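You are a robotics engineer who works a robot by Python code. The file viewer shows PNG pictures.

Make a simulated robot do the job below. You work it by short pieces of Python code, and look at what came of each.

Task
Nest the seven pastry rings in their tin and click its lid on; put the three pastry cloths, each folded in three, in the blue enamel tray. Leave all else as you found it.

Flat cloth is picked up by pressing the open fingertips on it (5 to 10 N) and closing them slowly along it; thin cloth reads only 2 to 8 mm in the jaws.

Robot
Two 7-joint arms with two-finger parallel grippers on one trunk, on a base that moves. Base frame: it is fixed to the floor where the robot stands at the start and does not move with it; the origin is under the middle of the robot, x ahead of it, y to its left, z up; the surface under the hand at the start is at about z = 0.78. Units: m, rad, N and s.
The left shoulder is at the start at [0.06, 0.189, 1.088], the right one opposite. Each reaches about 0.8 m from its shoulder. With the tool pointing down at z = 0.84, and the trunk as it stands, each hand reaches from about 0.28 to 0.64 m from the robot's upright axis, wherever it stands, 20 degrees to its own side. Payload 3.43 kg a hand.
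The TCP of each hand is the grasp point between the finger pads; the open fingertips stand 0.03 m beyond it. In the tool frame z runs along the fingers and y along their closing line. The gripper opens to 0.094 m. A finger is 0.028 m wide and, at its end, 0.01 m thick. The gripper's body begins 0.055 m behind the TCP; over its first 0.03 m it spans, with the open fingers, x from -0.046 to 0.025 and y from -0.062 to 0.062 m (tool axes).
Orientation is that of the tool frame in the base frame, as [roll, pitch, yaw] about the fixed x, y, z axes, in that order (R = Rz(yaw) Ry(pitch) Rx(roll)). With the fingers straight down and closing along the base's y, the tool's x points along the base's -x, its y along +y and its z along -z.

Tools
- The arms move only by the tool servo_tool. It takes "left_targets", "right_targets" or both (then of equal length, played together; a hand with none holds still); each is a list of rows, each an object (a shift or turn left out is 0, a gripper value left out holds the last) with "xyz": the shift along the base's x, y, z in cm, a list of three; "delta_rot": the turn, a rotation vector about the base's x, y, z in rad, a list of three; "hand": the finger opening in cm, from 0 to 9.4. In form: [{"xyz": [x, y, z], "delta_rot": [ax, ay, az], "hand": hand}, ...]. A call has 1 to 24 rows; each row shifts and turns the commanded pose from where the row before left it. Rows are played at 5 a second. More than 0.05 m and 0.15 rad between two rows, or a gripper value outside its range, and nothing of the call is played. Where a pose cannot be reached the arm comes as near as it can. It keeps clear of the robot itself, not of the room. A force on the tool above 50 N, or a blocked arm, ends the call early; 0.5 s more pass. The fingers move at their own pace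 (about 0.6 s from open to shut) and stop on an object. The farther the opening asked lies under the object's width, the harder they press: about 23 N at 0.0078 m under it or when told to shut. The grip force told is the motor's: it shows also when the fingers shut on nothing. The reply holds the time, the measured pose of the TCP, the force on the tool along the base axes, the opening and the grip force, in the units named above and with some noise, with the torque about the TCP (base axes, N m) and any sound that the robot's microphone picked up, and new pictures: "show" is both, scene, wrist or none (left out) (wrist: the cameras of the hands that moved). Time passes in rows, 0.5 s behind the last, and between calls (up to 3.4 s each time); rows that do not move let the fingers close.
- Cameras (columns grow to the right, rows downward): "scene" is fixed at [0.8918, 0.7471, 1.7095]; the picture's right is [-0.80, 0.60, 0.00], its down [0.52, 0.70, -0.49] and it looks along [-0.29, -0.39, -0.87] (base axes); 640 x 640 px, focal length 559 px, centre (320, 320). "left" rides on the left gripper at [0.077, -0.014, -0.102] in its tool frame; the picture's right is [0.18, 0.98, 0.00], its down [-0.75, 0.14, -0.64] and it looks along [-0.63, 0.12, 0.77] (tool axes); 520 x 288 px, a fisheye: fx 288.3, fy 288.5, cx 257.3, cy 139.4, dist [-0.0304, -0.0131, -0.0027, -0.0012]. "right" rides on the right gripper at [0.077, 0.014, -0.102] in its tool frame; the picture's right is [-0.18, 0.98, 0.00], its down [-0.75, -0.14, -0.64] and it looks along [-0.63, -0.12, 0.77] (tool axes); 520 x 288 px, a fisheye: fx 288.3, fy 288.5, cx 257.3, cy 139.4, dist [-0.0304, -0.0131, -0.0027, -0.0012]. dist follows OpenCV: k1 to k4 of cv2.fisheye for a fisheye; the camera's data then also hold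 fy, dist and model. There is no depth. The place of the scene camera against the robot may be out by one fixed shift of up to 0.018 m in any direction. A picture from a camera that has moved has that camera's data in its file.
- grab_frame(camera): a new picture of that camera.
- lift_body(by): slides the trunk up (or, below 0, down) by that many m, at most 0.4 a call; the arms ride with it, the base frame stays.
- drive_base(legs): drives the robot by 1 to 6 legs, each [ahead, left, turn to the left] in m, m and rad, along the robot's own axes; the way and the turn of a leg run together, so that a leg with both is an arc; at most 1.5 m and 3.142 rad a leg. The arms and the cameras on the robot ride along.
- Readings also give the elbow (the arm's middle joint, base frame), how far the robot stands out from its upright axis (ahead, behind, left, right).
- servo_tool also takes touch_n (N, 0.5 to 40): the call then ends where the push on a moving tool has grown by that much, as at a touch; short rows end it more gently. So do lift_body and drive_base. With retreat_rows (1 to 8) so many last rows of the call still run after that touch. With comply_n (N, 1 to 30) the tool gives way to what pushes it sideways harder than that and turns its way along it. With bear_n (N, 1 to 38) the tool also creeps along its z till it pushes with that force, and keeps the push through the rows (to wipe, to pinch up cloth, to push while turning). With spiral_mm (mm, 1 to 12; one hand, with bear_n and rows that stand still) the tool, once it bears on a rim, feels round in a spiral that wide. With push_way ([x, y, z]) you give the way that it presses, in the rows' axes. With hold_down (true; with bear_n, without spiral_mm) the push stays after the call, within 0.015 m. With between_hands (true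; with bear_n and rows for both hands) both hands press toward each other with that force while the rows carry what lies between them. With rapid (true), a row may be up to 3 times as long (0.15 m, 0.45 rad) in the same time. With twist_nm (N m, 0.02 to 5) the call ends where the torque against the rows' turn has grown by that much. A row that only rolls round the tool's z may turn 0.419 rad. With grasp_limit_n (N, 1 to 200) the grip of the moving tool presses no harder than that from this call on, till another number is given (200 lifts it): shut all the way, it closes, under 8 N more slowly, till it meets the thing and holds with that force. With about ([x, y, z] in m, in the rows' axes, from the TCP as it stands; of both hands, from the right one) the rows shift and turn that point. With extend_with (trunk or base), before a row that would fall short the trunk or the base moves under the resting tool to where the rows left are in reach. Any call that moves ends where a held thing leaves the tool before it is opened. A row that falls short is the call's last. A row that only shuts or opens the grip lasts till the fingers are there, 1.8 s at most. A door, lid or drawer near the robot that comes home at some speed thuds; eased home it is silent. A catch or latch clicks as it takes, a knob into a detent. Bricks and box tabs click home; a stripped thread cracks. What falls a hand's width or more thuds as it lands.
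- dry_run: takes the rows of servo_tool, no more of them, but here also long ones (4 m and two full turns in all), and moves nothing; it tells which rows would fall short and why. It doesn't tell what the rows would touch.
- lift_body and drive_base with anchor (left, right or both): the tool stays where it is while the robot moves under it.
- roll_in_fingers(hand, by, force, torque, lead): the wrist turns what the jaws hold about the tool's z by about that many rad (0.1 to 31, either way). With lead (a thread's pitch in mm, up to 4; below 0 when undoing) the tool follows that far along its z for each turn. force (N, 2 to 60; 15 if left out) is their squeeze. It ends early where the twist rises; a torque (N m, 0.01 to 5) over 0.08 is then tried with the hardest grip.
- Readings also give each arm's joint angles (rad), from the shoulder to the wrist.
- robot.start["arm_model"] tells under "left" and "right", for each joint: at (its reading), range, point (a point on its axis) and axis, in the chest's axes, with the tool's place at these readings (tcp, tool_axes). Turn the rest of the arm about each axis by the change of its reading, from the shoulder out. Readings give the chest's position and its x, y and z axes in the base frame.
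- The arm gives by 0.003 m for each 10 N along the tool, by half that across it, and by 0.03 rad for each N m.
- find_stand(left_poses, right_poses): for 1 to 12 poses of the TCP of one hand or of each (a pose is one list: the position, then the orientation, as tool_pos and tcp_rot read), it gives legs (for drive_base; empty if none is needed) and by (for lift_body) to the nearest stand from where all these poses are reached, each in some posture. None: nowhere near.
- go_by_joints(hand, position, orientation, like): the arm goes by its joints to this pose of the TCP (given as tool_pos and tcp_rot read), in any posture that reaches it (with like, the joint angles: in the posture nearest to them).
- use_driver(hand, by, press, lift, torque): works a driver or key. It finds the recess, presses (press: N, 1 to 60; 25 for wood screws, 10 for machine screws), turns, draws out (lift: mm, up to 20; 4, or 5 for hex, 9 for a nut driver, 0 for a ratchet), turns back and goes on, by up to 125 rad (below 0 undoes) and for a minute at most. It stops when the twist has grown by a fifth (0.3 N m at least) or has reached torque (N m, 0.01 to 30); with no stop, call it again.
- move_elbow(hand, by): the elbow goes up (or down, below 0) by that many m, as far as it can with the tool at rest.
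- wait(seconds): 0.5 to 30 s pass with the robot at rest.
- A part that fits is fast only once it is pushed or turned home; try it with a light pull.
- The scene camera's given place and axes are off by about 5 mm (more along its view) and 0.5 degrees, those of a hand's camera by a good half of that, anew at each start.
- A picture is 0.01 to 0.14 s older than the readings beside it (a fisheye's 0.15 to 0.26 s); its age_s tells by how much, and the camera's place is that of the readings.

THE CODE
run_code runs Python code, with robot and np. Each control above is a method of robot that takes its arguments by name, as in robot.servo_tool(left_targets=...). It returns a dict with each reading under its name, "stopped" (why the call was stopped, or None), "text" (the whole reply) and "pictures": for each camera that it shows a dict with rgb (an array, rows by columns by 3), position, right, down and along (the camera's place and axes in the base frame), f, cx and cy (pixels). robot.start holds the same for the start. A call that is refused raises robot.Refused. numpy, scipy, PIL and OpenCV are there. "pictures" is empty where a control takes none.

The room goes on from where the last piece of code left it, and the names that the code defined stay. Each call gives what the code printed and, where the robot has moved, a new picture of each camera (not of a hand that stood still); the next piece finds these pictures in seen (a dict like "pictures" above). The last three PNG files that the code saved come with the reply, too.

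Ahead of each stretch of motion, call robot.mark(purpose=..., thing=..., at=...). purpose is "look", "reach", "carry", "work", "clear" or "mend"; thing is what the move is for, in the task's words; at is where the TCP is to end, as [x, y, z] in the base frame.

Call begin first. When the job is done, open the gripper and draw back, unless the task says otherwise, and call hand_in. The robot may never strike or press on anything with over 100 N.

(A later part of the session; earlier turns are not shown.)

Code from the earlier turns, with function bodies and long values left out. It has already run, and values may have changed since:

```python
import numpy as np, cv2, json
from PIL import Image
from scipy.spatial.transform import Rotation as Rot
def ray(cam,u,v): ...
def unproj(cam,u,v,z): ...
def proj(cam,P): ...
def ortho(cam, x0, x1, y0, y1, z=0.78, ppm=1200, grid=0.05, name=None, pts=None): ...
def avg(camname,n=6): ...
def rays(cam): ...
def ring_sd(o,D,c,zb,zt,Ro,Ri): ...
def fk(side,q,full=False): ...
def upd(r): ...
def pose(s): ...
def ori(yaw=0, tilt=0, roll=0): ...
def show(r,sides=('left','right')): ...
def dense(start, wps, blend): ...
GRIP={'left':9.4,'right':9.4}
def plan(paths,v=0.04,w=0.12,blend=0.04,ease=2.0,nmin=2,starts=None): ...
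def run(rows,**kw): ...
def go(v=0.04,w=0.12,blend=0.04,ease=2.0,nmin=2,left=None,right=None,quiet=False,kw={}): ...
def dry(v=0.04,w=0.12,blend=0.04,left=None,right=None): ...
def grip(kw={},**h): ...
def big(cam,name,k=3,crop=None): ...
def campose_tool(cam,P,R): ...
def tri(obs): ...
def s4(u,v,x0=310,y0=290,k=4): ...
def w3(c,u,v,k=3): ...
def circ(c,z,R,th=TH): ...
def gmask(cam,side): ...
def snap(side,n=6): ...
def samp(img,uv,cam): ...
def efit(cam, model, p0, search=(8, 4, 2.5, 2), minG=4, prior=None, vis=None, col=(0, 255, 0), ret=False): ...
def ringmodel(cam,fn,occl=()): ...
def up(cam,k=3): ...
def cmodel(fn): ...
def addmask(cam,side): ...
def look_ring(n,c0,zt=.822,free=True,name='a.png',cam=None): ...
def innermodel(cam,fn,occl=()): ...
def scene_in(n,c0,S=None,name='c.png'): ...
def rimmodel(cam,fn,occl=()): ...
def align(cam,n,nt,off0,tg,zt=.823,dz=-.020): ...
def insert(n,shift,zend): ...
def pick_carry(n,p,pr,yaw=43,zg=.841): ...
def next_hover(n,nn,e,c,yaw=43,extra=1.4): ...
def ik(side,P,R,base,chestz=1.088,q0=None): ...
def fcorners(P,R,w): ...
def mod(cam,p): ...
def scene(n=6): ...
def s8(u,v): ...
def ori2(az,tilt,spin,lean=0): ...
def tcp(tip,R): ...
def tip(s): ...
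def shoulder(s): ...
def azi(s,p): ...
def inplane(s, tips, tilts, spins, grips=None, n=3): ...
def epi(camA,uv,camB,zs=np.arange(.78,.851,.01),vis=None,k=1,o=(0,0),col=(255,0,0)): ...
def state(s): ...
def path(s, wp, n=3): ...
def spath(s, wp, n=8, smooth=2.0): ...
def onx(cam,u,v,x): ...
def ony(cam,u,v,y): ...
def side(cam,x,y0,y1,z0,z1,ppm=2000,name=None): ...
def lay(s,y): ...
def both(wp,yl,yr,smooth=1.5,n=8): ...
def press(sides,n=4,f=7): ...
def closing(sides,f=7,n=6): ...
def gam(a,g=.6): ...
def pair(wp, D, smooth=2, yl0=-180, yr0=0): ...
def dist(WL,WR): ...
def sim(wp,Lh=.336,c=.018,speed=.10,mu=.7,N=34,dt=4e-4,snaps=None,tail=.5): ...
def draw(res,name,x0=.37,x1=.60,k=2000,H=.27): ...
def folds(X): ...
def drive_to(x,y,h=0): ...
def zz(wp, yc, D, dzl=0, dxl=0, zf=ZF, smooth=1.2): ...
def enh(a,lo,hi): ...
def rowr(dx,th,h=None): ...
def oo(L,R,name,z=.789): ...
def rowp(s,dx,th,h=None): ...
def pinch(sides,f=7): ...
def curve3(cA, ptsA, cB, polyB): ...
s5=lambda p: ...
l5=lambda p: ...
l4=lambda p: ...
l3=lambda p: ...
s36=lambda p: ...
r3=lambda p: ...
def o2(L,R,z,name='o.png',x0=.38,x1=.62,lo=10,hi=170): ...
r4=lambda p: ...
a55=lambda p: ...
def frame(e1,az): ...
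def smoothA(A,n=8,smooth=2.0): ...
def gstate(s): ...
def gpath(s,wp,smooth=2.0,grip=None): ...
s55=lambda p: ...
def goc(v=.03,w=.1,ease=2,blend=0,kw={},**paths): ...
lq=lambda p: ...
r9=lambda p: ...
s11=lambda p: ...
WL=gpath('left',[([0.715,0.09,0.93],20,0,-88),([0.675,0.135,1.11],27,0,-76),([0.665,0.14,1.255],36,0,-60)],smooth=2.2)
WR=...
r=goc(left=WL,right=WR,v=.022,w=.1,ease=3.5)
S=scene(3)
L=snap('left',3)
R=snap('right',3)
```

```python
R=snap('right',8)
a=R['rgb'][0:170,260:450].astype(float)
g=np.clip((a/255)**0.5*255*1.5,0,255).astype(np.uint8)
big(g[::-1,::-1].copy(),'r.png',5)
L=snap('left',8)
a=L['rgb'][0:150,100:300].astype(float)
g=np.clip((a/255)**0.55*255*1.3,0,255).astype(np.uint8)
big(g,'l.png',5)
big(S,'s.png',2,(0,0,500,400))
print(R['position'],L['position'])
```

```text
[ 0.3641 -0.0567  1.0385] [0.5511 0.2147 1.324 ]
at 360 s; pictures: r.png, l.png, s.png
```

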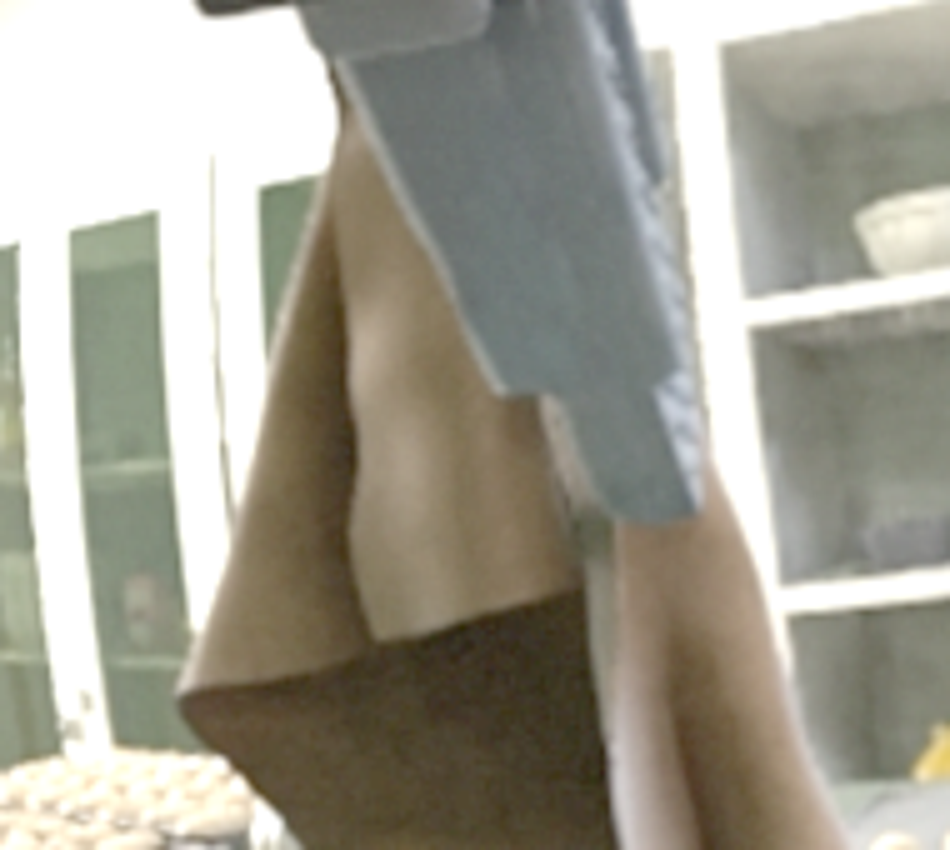

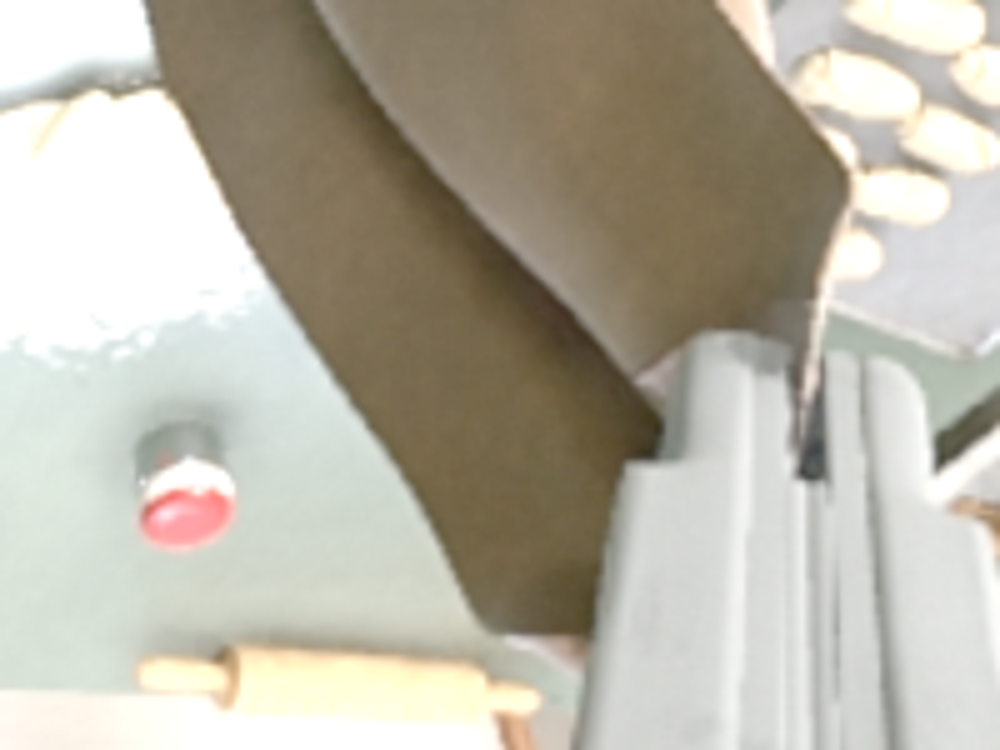

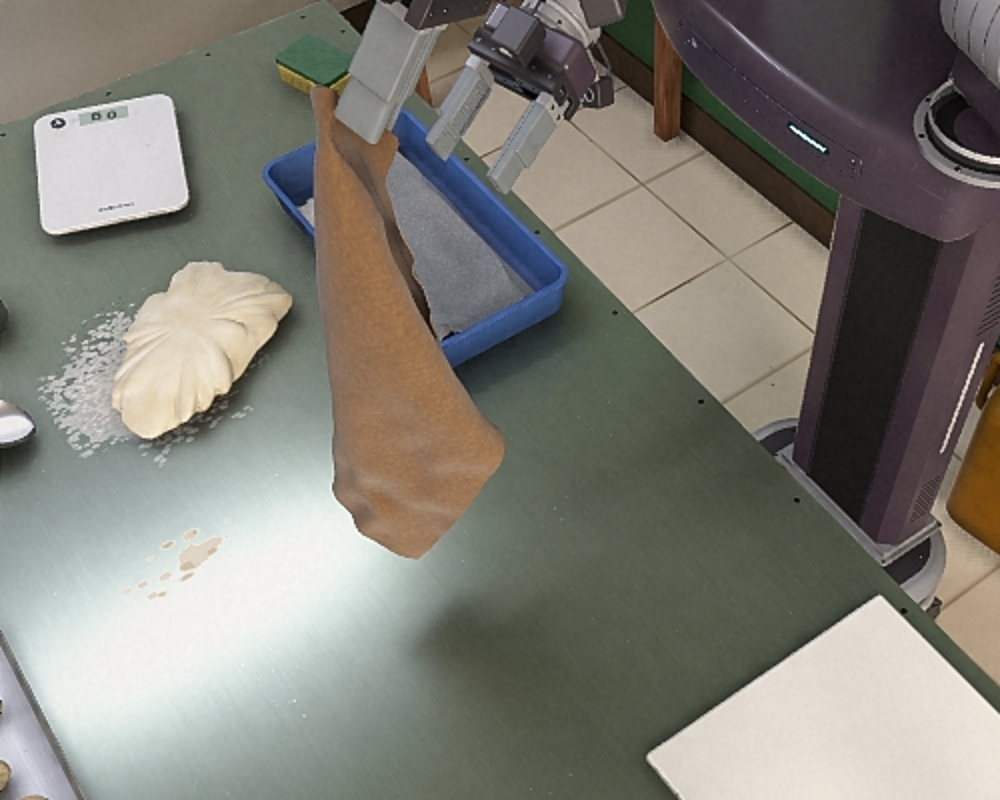

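```python
tl=tip('left')
d=ray(R,334,51); p0=np.array(R['position'])
for s in np.arange(0.22,0.42,0.02):
    X=p0+d*s
    print(round(s,2),X.round(3),'dist',np.linalg.norm(X-tl).round(3),np.round(proj(S,X),1),np.round(proj(L,X),1))
print(tri([(R,414,31),(S,251,225)]))
```

```text
0.22 [0.561 0.042 1.028] dist 0.269 [233.  129.2] [ 56.3 -31.5]
0.24 [0.578 0.051 1.028] dist 0.26 [227.1 137.1] [ 72.7 -35.9]
0.26 [0.596 0.06  1.027] dist 0.252 [221.  145.1] [ 89.6 -39.7]
0.28 [0.614 0.068 1.026] dist 0.246 [214.8 153.3] [106.9 -43. ]
0.3 [0.632 0.077 1.025] dist 0.241 [208.5 161.6] [124.3 -45.7]
0.32 [0.65  0.086 1.024] dist 0.238 [202.1 170. ] [141.7 -47.8]
0.34 [0.668 0.095 1.023] dist 0.237 [195.6 178.7] [159.  -49.3]
0.36 [0.686 0.104 1.022] dist 0.237 [188.9 187.4] [176.1 -50.3]
0.38 [0.704 0.113 1.021] dist 0.239 [182.2 196.3] [192.7 -50.8]
0.4 [0.721 0.122 1.02 ] dist 0.242 [175.3 205.4] [208.8 -50.8]
(array([0.64342082, 0.20936197, 1.00068864]), [3.4, 3.4])
at 360 s; pictures: none, as the robot has not moved
```

```python
S=scene(12)
a=S['rgb'][30:200,145:245].astype(float)
g=np.clip((a/255)**0.7*255*1.25,0,255).astype(np.uint8)
im=Image.fromarray(g).resize((700,1190),Image.BICUBIC)
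from PIL import ImageDraw
dr=ImageDraw.Draw(im)
for s in np.arange(0.24,0.36,0.02):
    X=p0+d*s; u,v=proj(S,X); x,y=(u-145+.5)*7,(v-30+.5)*7; dr.ellipse([x-2,y-2,x+2,y+2],fill=(255,0,0))
u,v=proj(S,tl); x,y=(u-145+.5)*7,(v-30+.5)*7; dr.ellipse([x-3,y-3,x+3,y+3],fill=(0,255,0))
im.save('s.png')
```

```text
at 360 s; pictures: s.png
```

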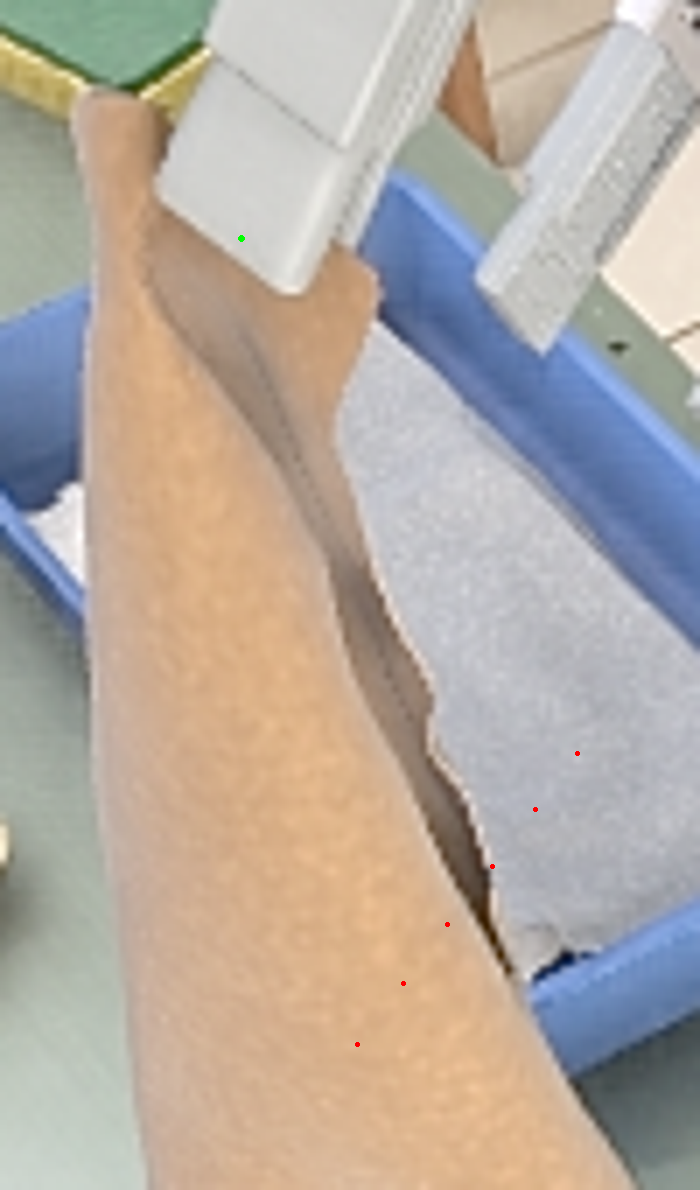

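```python
G0=p0+d*0.28
Rz=Rot.from_euler('z',-30,degrees=True)
G1=tl+Rz.apply(G0-tl); print(G1)
Rg,e1,yv,zv=frame(tl-G1,30)
pre=G1+0.014*e1-0.06*zv; print(pre,zv,azi('right',pre))
WL=gpath('left',[(tl,36,-30,-90)])
WR=[(tcp(pre,Rg),Rg,4.0)]
robot.mark(purpose='reach',thing='brown pastry cloth, its second corner',at=[float(x) for x in tcp(pre,Rg)])
r=goc(left=WL,right=WR,v=.018,w=.065)
if r:
    S=scene(2); S=scene(6); R=snap('right',6); L=snap('left',3)
    big(S,'s.png',3,(120,30,400,330))
    a=R['rgb'].astype(float); g=np.clip((a/255)**0.6*255*1.3,0,255).astype(np.uint8); big(g,'r.png',2)
    print(r['left_joints'] if 'left_joints' in r else list(r.keys()))
```

```text
[0.58509074 0.10360825 1.02568452]
[0.54111131 0.0776797  1.06017394] [ 0.80896314  0.46705508 -0.35698487] 28.458196119815433
Traceback (most recent call last):
  File "code155", line 9, in <module>
    r=goc(left=WL,right=WR,v=.018,w=.065)
  File "code138", line 3, in goc
    rows,g=plan(paths,v,w,blend); N=len(next(iter(rows.values())))
           ~~~~^^^^^^^^^^^^^^^^^
  File "code5", line 42, in plan
    c=np.maximum(c,np.maximum(dp,dr))
ValueError: operands could not be broadcast together with shapes (1600,) (200,)
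at 360 s; pictures: none, as the robot has not moved
```

```python
from scipy.spatial.transform import Slerp
def lin(s,t1,R1,n,g=None):
    t0=tip(s); R0=pose(s)[1]; sl=Slerp([0,1],Rot.concatenate([R0,R1])); g0=GRIP[s]; W=[]
    for k in range(1,n+1):
        u=k/n; Rk=sl(u); W.append((tcp(t0+(np.array(t1)-t0)*u,Rk),Rk,None if g is None else g0+(g-g0)*u))
    return W
WR=lin('right',pre,Rg,len(WL),4.0)
r=goc(left=WL,right=WR,v=.018,w=.065)
if r:
    S=scene(2); S=scene(6); R=snap('right',6); L=snap('left',3)
    big(S,'s.png',3,(120,30,400,330))
    a=R['rgb'].astype(float); g=np.clip((a/255)**0.6*255*1.3,0,255).astype(np.uint8); big(g,'r.png',2)
    print(list(r.keys()))
```

```text
rows 11
t 363.1 stopped: None base [0.1126, 0.0701, -0.011] chest z 1.2111
  left [0.6517, 0.1524, 1.2794] yaw/tilt/roll [-96.   23.9  27.7] F [0.1, -0.4, -0.1] w 0.0022 g 23.2
  right [0.5171, 0.064, 1.0709] yaw/tilt/roll [24.7 69.3  5.3] F [-0.7, -0.1, 0.4] w 0.0406 g 0.0
  * left joints allow a turn about the tool's z of [1.047, -4.712]
  * right joints allow a turn about the tool's z of [2.967, -2.967]
['stopped', 'text', 'clock', 'left_tool_pos', 'left_tcp_rot', 'left_ft_force', 'left_torque', 'left_width', 'left_grasp_force', 'left_joint angles', 'left_elbow', 'right_tool_pos', 'right_tcp_rot', 'right_ft_force', 'right_torque', 'right_width', 'right_grasp_force', 'right_joint angles', 'right_elbow', "left joints allow a turn about the tool's z of", "right joints allow a turn about the tool's z of", 'trunk travel left (down, up)', 'robot x, y, heading', 'stands out', 'chest position', 'chest axes', 'pictures']
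at 363 s; pictures: scene, right, left, s.png, r.png
```

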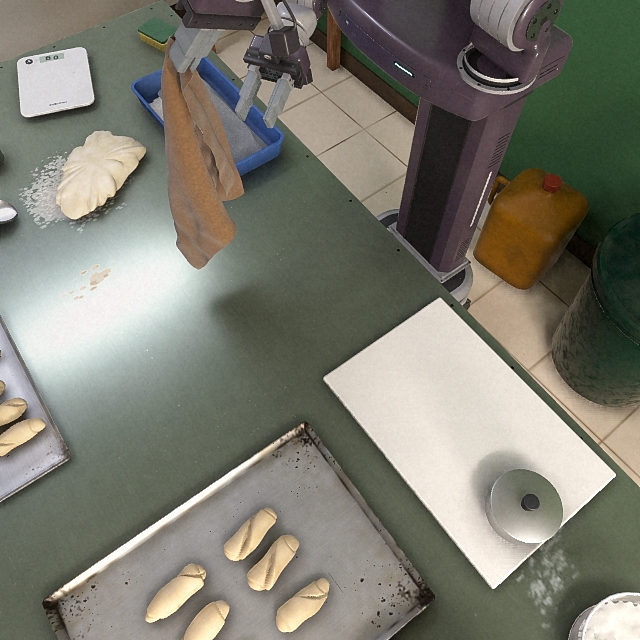

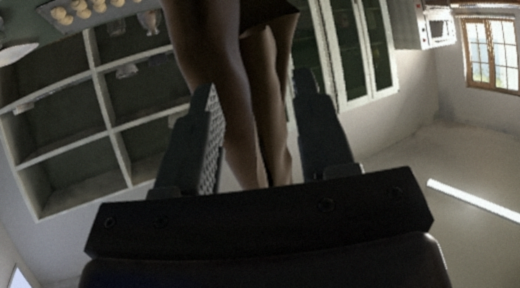

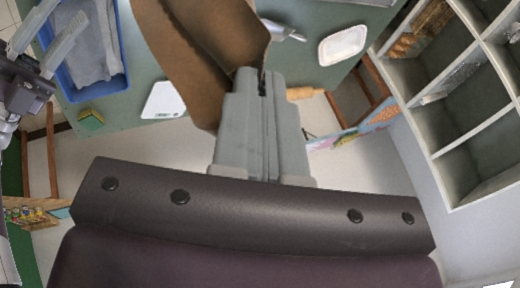

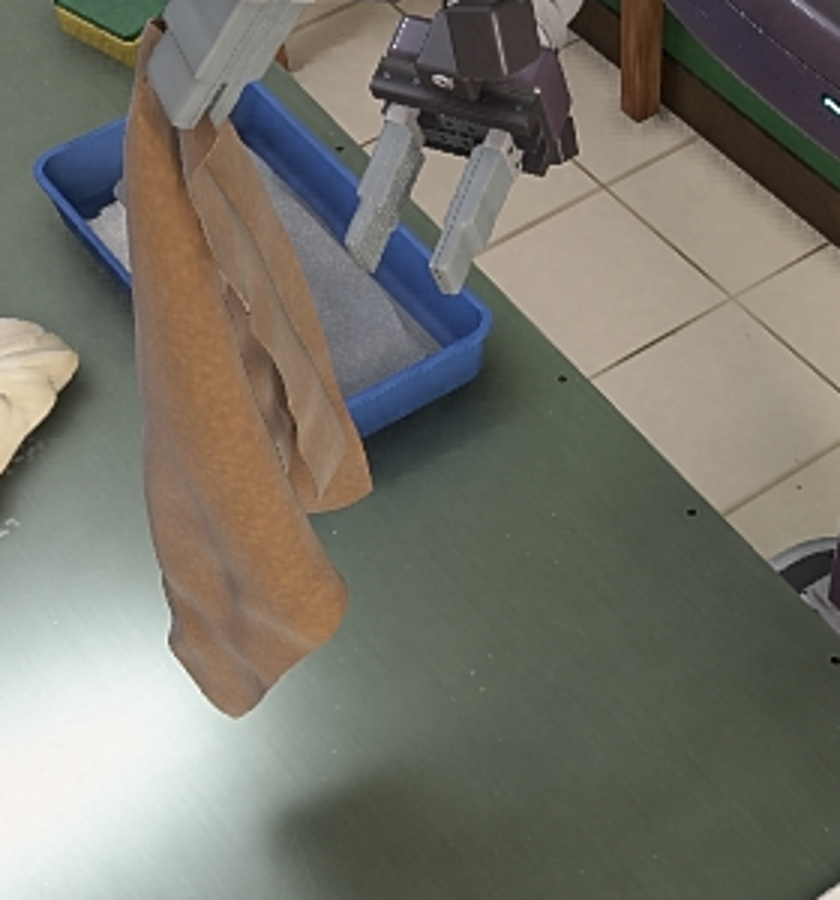

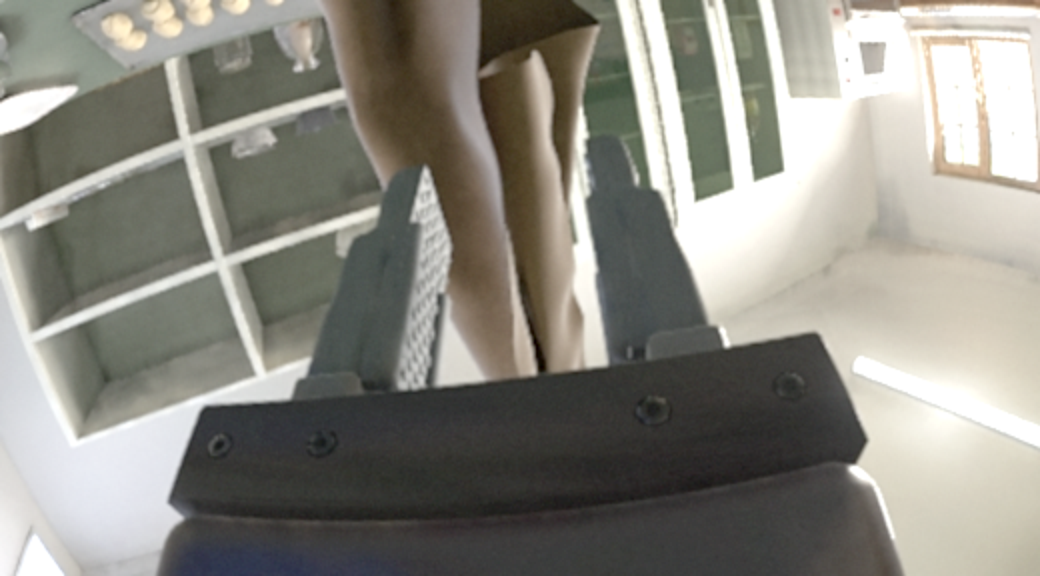

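```python
S=scene(12); R=snap('right',10)
a=S['rgb'][50:260,160:260].astype(float)
g=np.clip((a/255)**0.9*255*1.3,0,255).astype(np.uint8)
Image.fromarray(g).resize((600,1260),Image.BICUBIC).save('s.png')
a=R['rgb'][0:200,150:330].astype(float)
g=np.clip((a/255)**0.6*255*1.6,0,255).astype(np.uint8)
big(g[::-1,::-1].copy(),'r.png',5)
for ru in [(240,39),(267,27),(299,12)]:
    for su in [(226.5,195.5),(244,192.5),(235,230)]:
        X,res=tri([(R,*ru),(S,*su)]); print(ru,su,X.round(3),res,np.linalg.norm(X-tl).round(3))
```

```text
(240, 39) (226.5, 195.5) [0.648 0.134 1.018] [14.4, 14.4] 0.239
(240, 39) (244, 192.5) [0.622 0.131 1.014] [23.5, 23.5] 0.245
(240, 39) (235, 230) [0.676 0.167 1.006] [36.5, 36.5] 0.251
(267, 27) (226.5, 195.5) [0.646 0.151 1.018] [1.2, 1.2] 0.238
(267, 27) (244, 192.5) [0.622 0.148 1.015] [11.4, 11.4] 0.244
(267, 27) (235, 230) [0.676 0.187 1.007] [21.1, 21.1] 0.253
(299, 12) (226.5, 195.5) [0.639 0.167 1.016] [15.5, 15.5] 0.242
(299, 12) (244, 192.5) [0.616 0.164 1.013] [4.1, 4.1] 0.248
(299, 12) (235, 230) [0.669 0.207 1.005] [1.5, 1.5] 0.259
at 363 s; pictures: s.png, r.png
```

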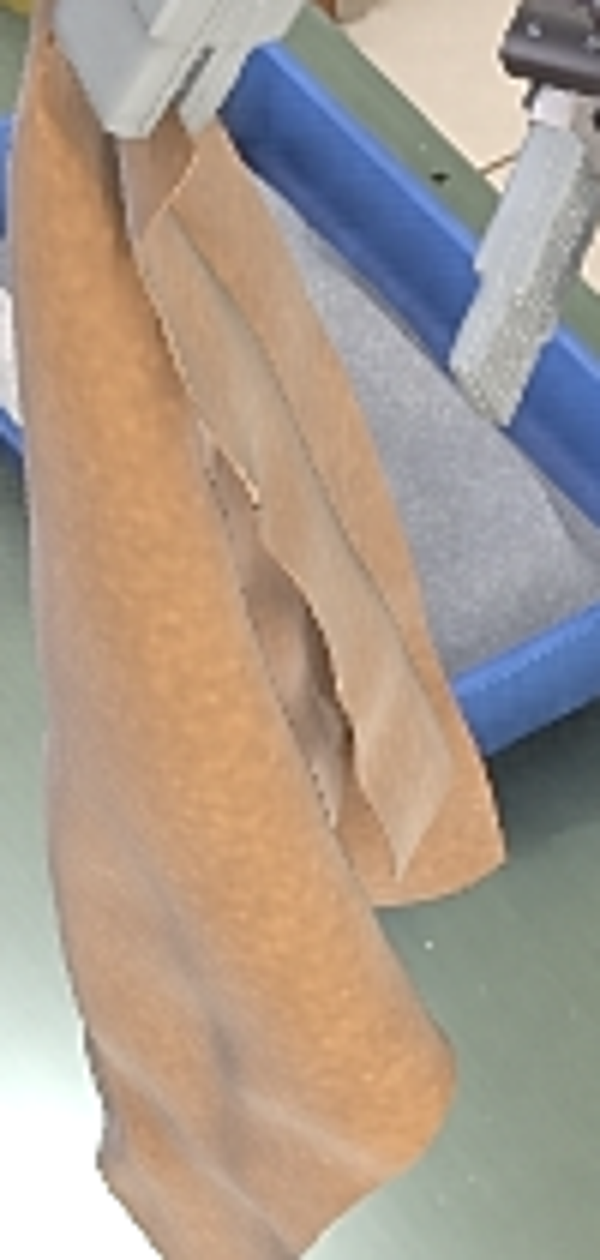

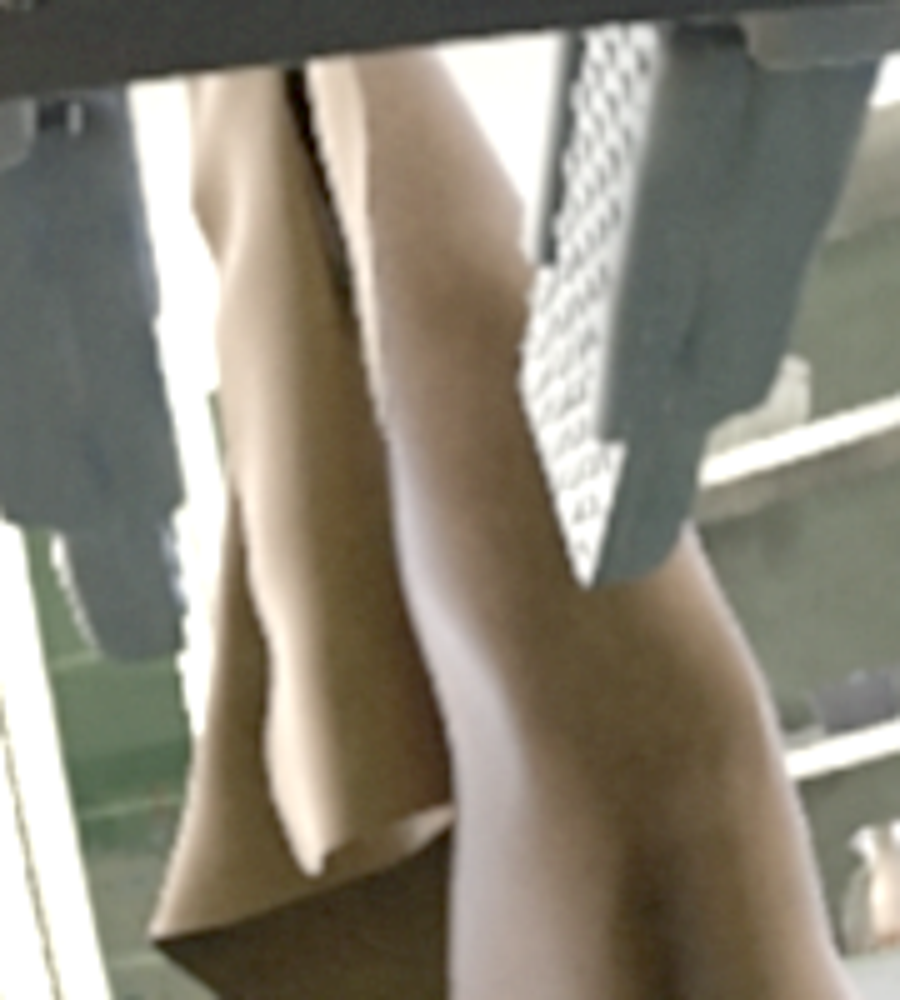

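```python
def sp(x,y): return (160+x/6-.42,50+y/6-.42)
def rp(x,y): return (330-x/5-.5,200-y/5-.5)
print('G',tri([(S,*sp(400,880)),(R,*rp(315,872))]))
print('flap bottom'); fb=curve3(S,[sp(415,845),sp(435,812),sp(452,775)],R,[rp(315,872),rp(335,845),rp(390,825),rp(450,808),rp(520,790)])
print('short edge'); se=curve3(S,[sp(380,830),sp(357,775),sp(350,725),sp(330,660),sp(305,600),sp(260,540),sp(258,495),sp(205,425),sp(170,340),sp(143,245)],R,[rp(315,872),rp(290,830),rp(268,770),rp(270,680),rp(250,580),rp(235,480),rp(218,330),rp(222,280),rp(195,200),rp(190,80)])
print('middle layer bottom'); mb=curve3(S,[sp(335,825),sp(345,770)],R,[rp(152,937),rp(300,895),rp(400,860),rp(450,825)])
print('front fold',tri([(S,*sp(455,1085)),(R,*rp(152,937))]))
print('front silhouette'); curve3(S,[sp(420,985),sp(370,900),sp(310,780),sp(260,660)],R,[rp(152,937),rp(185,810),rp(210,700),rp(228,520),rp(240,400)])
print(tl)
```

```text
G (array([0.64644543, 0.15046487, 1.01651036]), [0.9, 0.9])
flap bottom
[0.637 0.144 1.018] [0.1, 0.1] t=0.00
[0.627 0.139 1.019] [0.0, 0.0] t=0.02
[0.616 0.132 1.02 ] [0.0, 0.0] t=0.30
short edge
[0.651 0.156 1.043] [0.1, 0.1] t=2.26
[0.653 0.154 1.062] [0.1, 0.1] t=3.30
[0.651 0.153 1.078] [0.0, 0.0] t=4.07
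[0.653 0.153 1.1  ] [0.2, 0.2] t=5.11
[0.655 0.153 1.121] [0.2, 0.2] t=5.74
[0.663 0.153 1.143] [0.1, 0.1] t=7.01
[0.661 0.154 1.157] [0.1, 0.1] t=7.73
[0.671 0.158 1.184] [0.2, 0.2] t=8.55
[0.673 0.155 1.201] [3.4, 3.4] t=9.00
[0.672 0.15  1.21 ] [13.1, 13.1] t=9.00
middle layer bottom
[0.651 0.127 1.019] [0.0, 0.0] t=2.59
[0.639 0.116 1.022] [1.2, 1.2] t=3.00
front fold (array([0.66919979, 0.20783717, 1.00500788]), [1.9, 1.9])
front silhouette
[0.664 0.192 1.024] [0.1, 0.1] t=0.66
[0.668 0.181 1.049] [0.1, 0.1] t=1.71
[0.672 0.17  1.085] [0.0, 0.0] t=2.77
[0.673 0.16  1.117] [0.1, 0.1] t=3.92
[0.66518956 0.14041694 1.25535443]
at 363 s; pictures: none, as the robot has not moved
```

```python
WL=gpath('left',[(tl,36,-30,40)])
robot.mark(purpose='work',thing='brown pastry cloth: turn its second corner to the right hand',at=[float(x) for x in WL[-1][0]])
r=goc(left=WL,v=.018,w=.12)
def look(sc=(120,30,400,330)):
    global S,R,L
    S=scene(2); S=scene(8); R=snap('right',8); L=snap('left',3)
    big(S,'s.png',3,sc)
    a=R['rgb'].astype(float); g=np.clip((a/255)**0.6*255*1.3,0,255).astype(np.uint8); big(g,'r.png',2)
if r: look()
```

```text
rows 21
t 367.8 stopped: None base [0.1126, 0.0702, -0.011] chest z 1.2111
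  left [0.652, 0.1521, 1.2793] yaw/tilt/roll [ 41.3   3.7 -35.6] F [0.4, -0.2, -0.1] w 0.0022 g 22.4
  * left joints allow a turn about the tool's z of [3.316, -2.443]
at 371 s; pictures: scene, left, s.png, r.png
```

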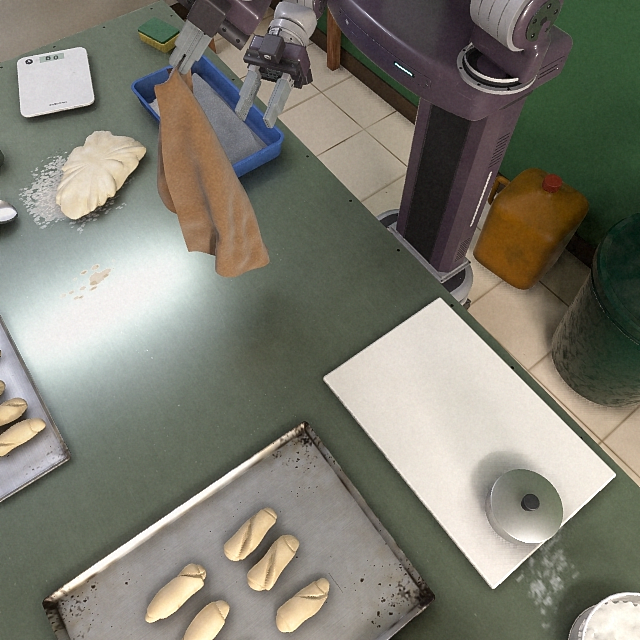

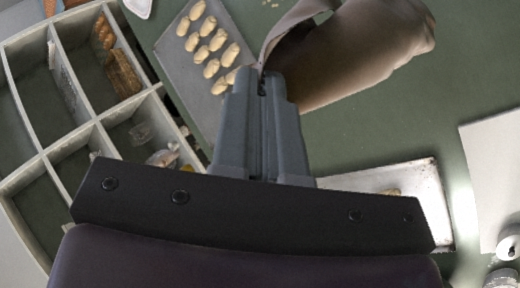

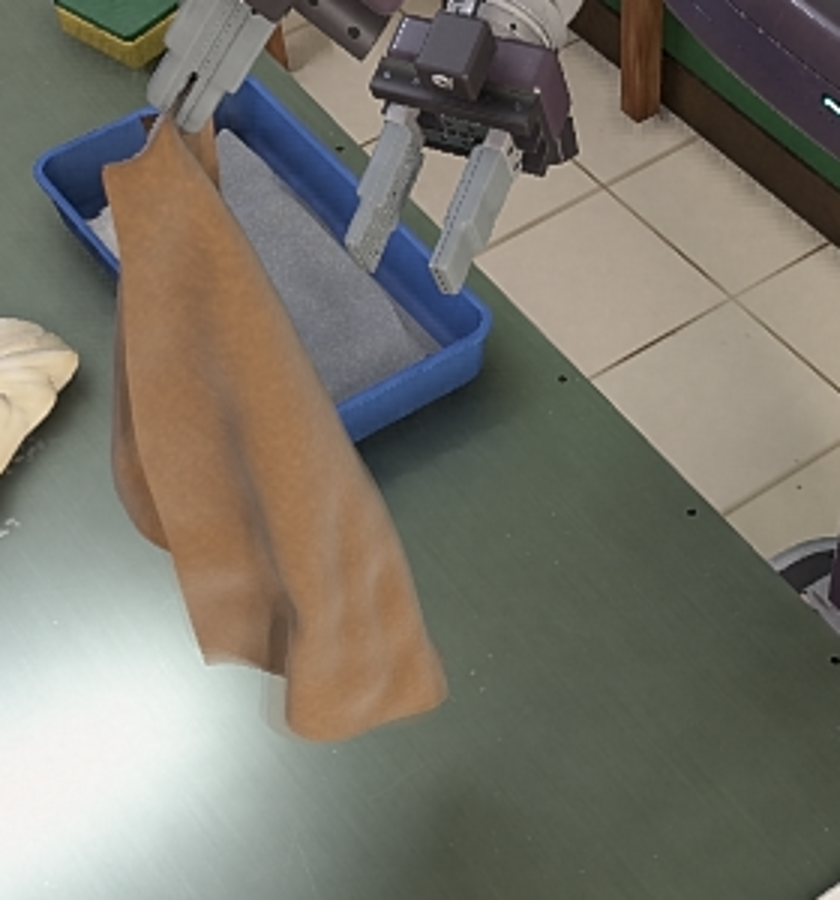

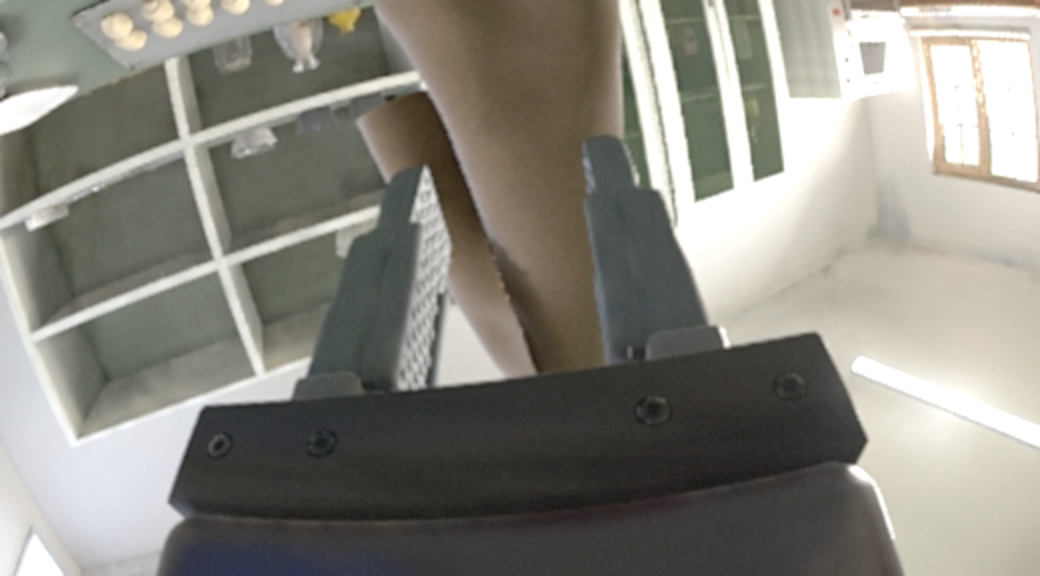

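```python
look()
a=L['rgb'][0:150,200:460].astype(float); g=np.clip((a/255)**0.6*255*1.3,0,255).astype(np.uint8); big(g,'l.png',4)
```

```text
at 371 s; pictures: s.png, r.png, l.png
```

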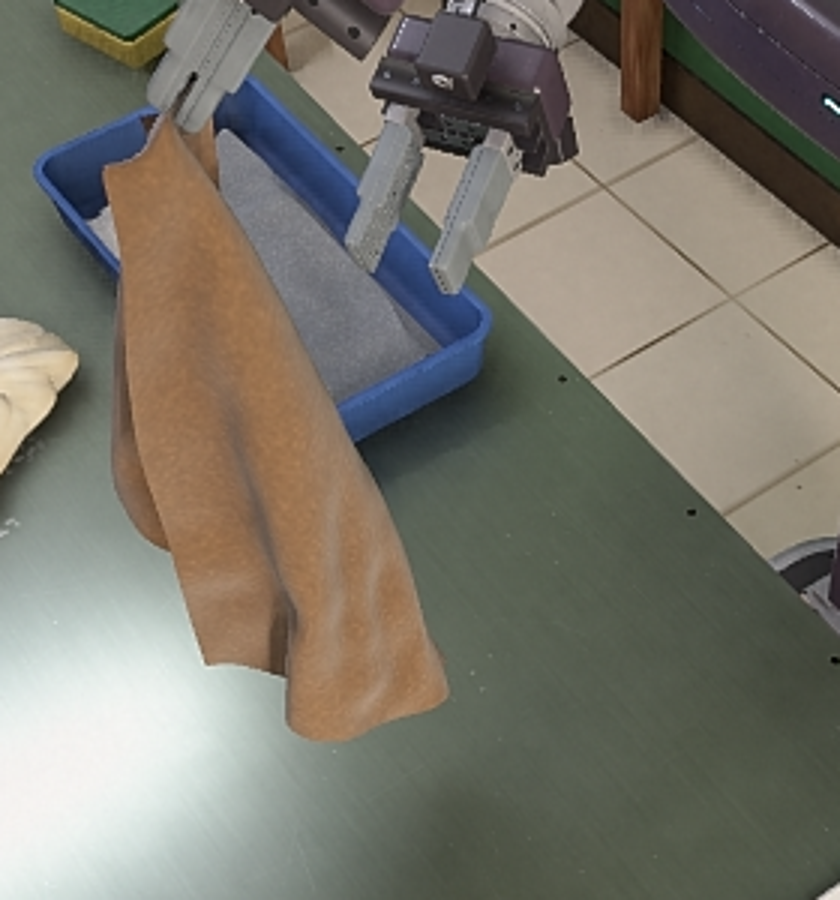

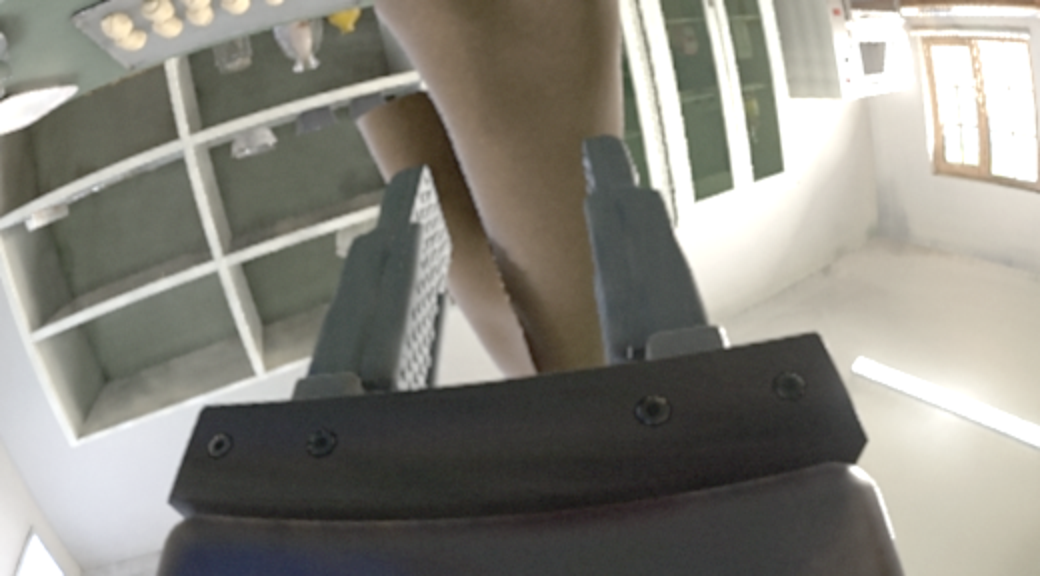

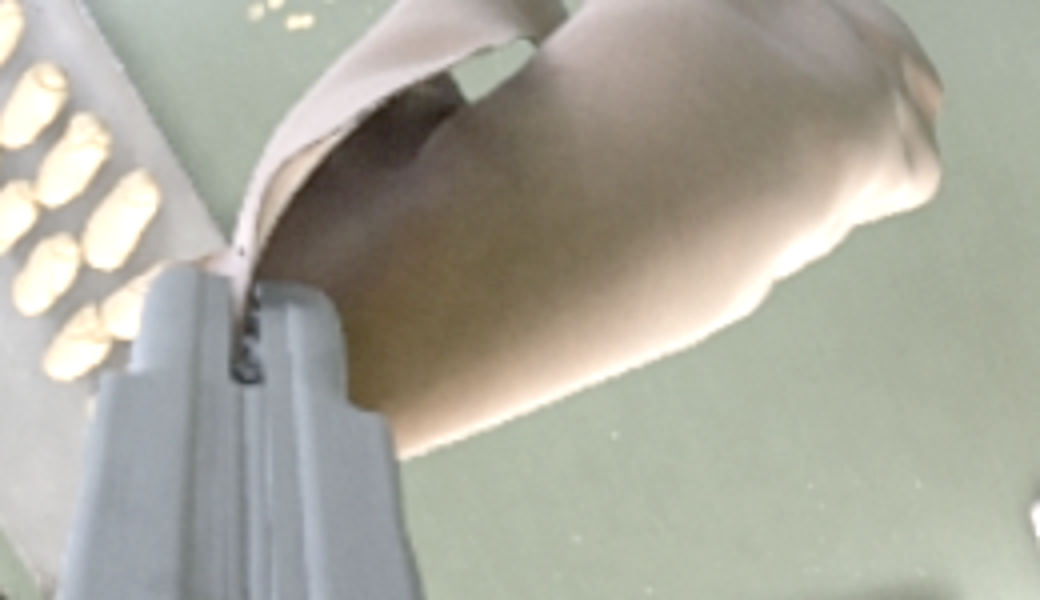

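```python
L=snap('left',10)
a=L['rgb'][0:80,250:370].astype(float); g=np.clip((a/255)**0.8*255*1.4,0,255).astype(np.uint8); big(g,'l.png',8)
a=R['rgb'][0:200,150:330].astype(float)
g=np.clip((a/255)**0.6*255*1.6,0,255).astype(np.uint8)
big(g[::-1,::-1].copy(),'r.png',5)
print(L['position'],R['position'])
for lu in [(331,10),(334,12),(312,17),(341,2),(300,0)]:
    for ru in [(212,46),(196,50),(179,59)]:
        X,res=tri([(R,*ru),(L,*lu)]); print(lu,ru,X.round(3),res,np.linalg.norm(X-tl).round(3),np.round(proj(S,X)))
```

```text
[0.5591 0.1328 1.3647] [0.4023 0.0173 1.0345]
(331, 10) (212, 46) [0.701 0.105 1.025] [3.8, 3.8] 0.235 [181. 191.]
(331, 10) (196, 50) [0.704 0.097 1.024] [4.8, 4.8] 0.239 [176. 189.]
(331, 10) (179, 59) [0.705 0.087 1.027] [15.0, 15.0] 0.238 [172. 184.]
(334, 12) (212, 46) [0.7   0.107 1.025] [1.6, 1.6] 0.235 [182. 191.]
(334, 12) (196, 50) [0.703 0.099 1.023] [7.0, 7.0] 0.239 [178. 190.]
(334, 12) (179, 59) [0.704 0.089 1.027] [17.2, 17.2] 0.237 [174. 185.]
(312, 17) (212, 46) [0.726 0.107 1.026] [10.2, 10.2] 0.239 [167. 198.]
(312, 17) (196, 50) [0.731 0.098 1.024] [0.9, 0.9] 0.244 [162. 197.]
(312, 17) (179, 59) [0.733 0.087 1.027] [10.2, 10.2] 0.244 [157. 192.]
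(341, 2) (212, 46) [0.684 0.102 1.026] [2.3, 2.3] 0.234 [189. 184.]
(341, 2) (196, 50) [0.687 0.094 1.024] [5.8, 5.8] 0.237 [185. 183.]
(341, 2) (179, 59) [0.687 0.084 1.027] [15.4, 15.4] 0.236 [181. 178.]
(300, 0) (212, 46) [0.719 0.093 1.031] [22.8, 22.8] 0.235 [165. 189.]
(300, 0) (196, 50) [0.726 0.084 1.028] [14.0, 14.0] 0.242 [159. 189.]
(300, 0) (179, 59) [0.729 0.073 1.03 ] [3.1, 3.1] 0.244 [154. 185.]
at 371 s; pictures: l.png, r.png
```

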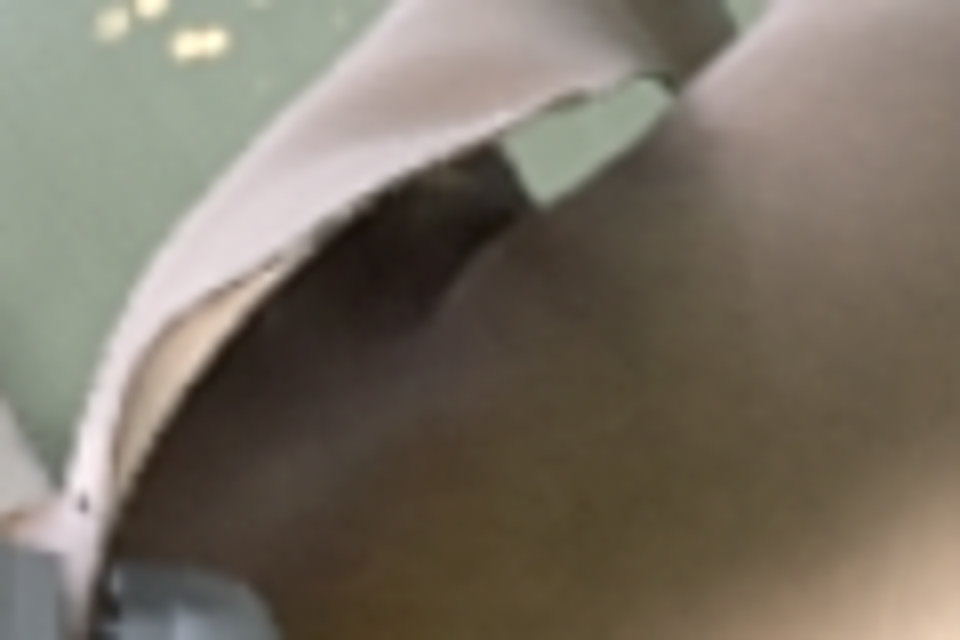

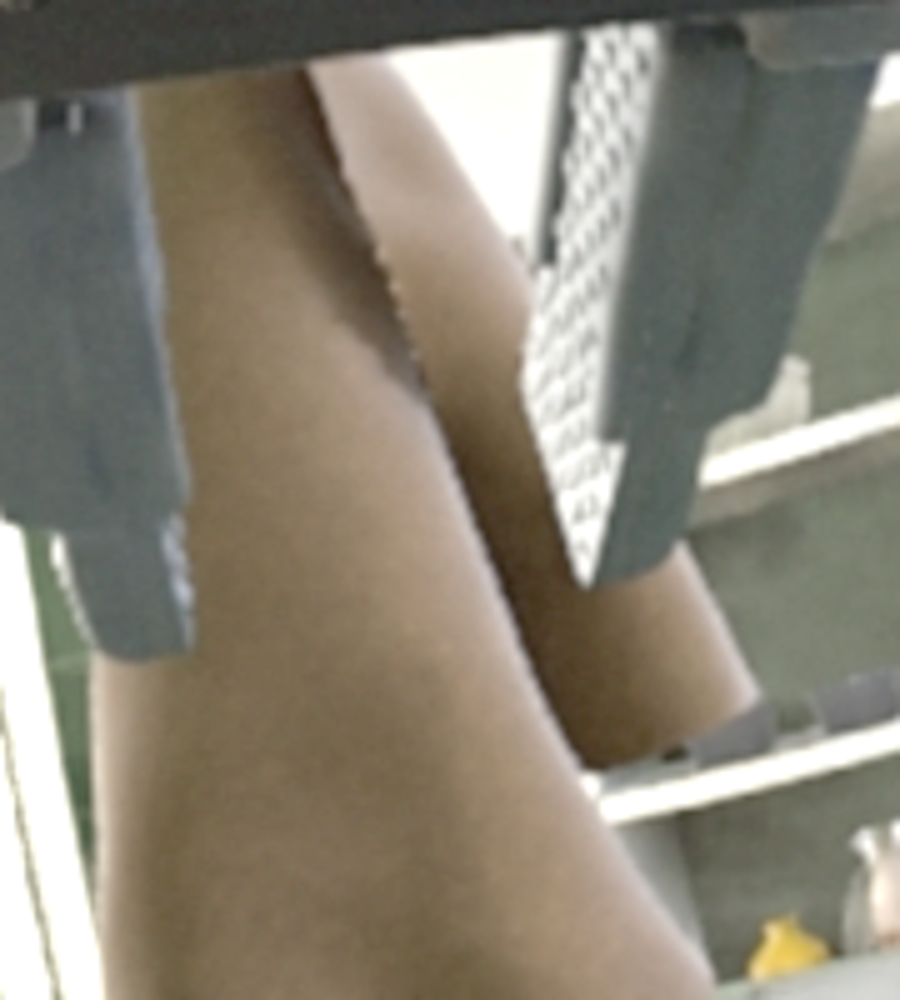

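```python
Rg,e1,yv,zv=frame([-0.015,0.015,0.175],50); print(zv)
pre=np.array([0.63,0.035,1.045])
WR=lin('right',pre,Rg,8,4.0)
robot.mark(purpose='reach',thing='brown pastry cloth, its second corner',at=[float(x) for x in tcp(pre,Rg)])
r=goc(right=WR,v=.025,w=.08)
if r:
    look(); print(r['right_joint angles'],r['right_elbow'])
```

```text
[ 0.64275174  0.7660017  -0.01056428]
rows 9
t 373.2 stopped: None base [0.1126, 0.0701, -0.011] chest z 1.211
  right [0.61, 0.0116, 1.045] yaw/tilt/roll [135.9  82.9 -86. ] F [-1.0, 0.1, 0.5] w 0.0406 g 0.1
  * right joints allow a turn about the tool's z of [3.142, -3.142]
[0.075, 0.614, 0.899, 1.567, -0.958, -1.529, -0.077] [0.4251, -0.141, 1.3159]
at 373 s; pictures: scene, right, s.png, r.png
```

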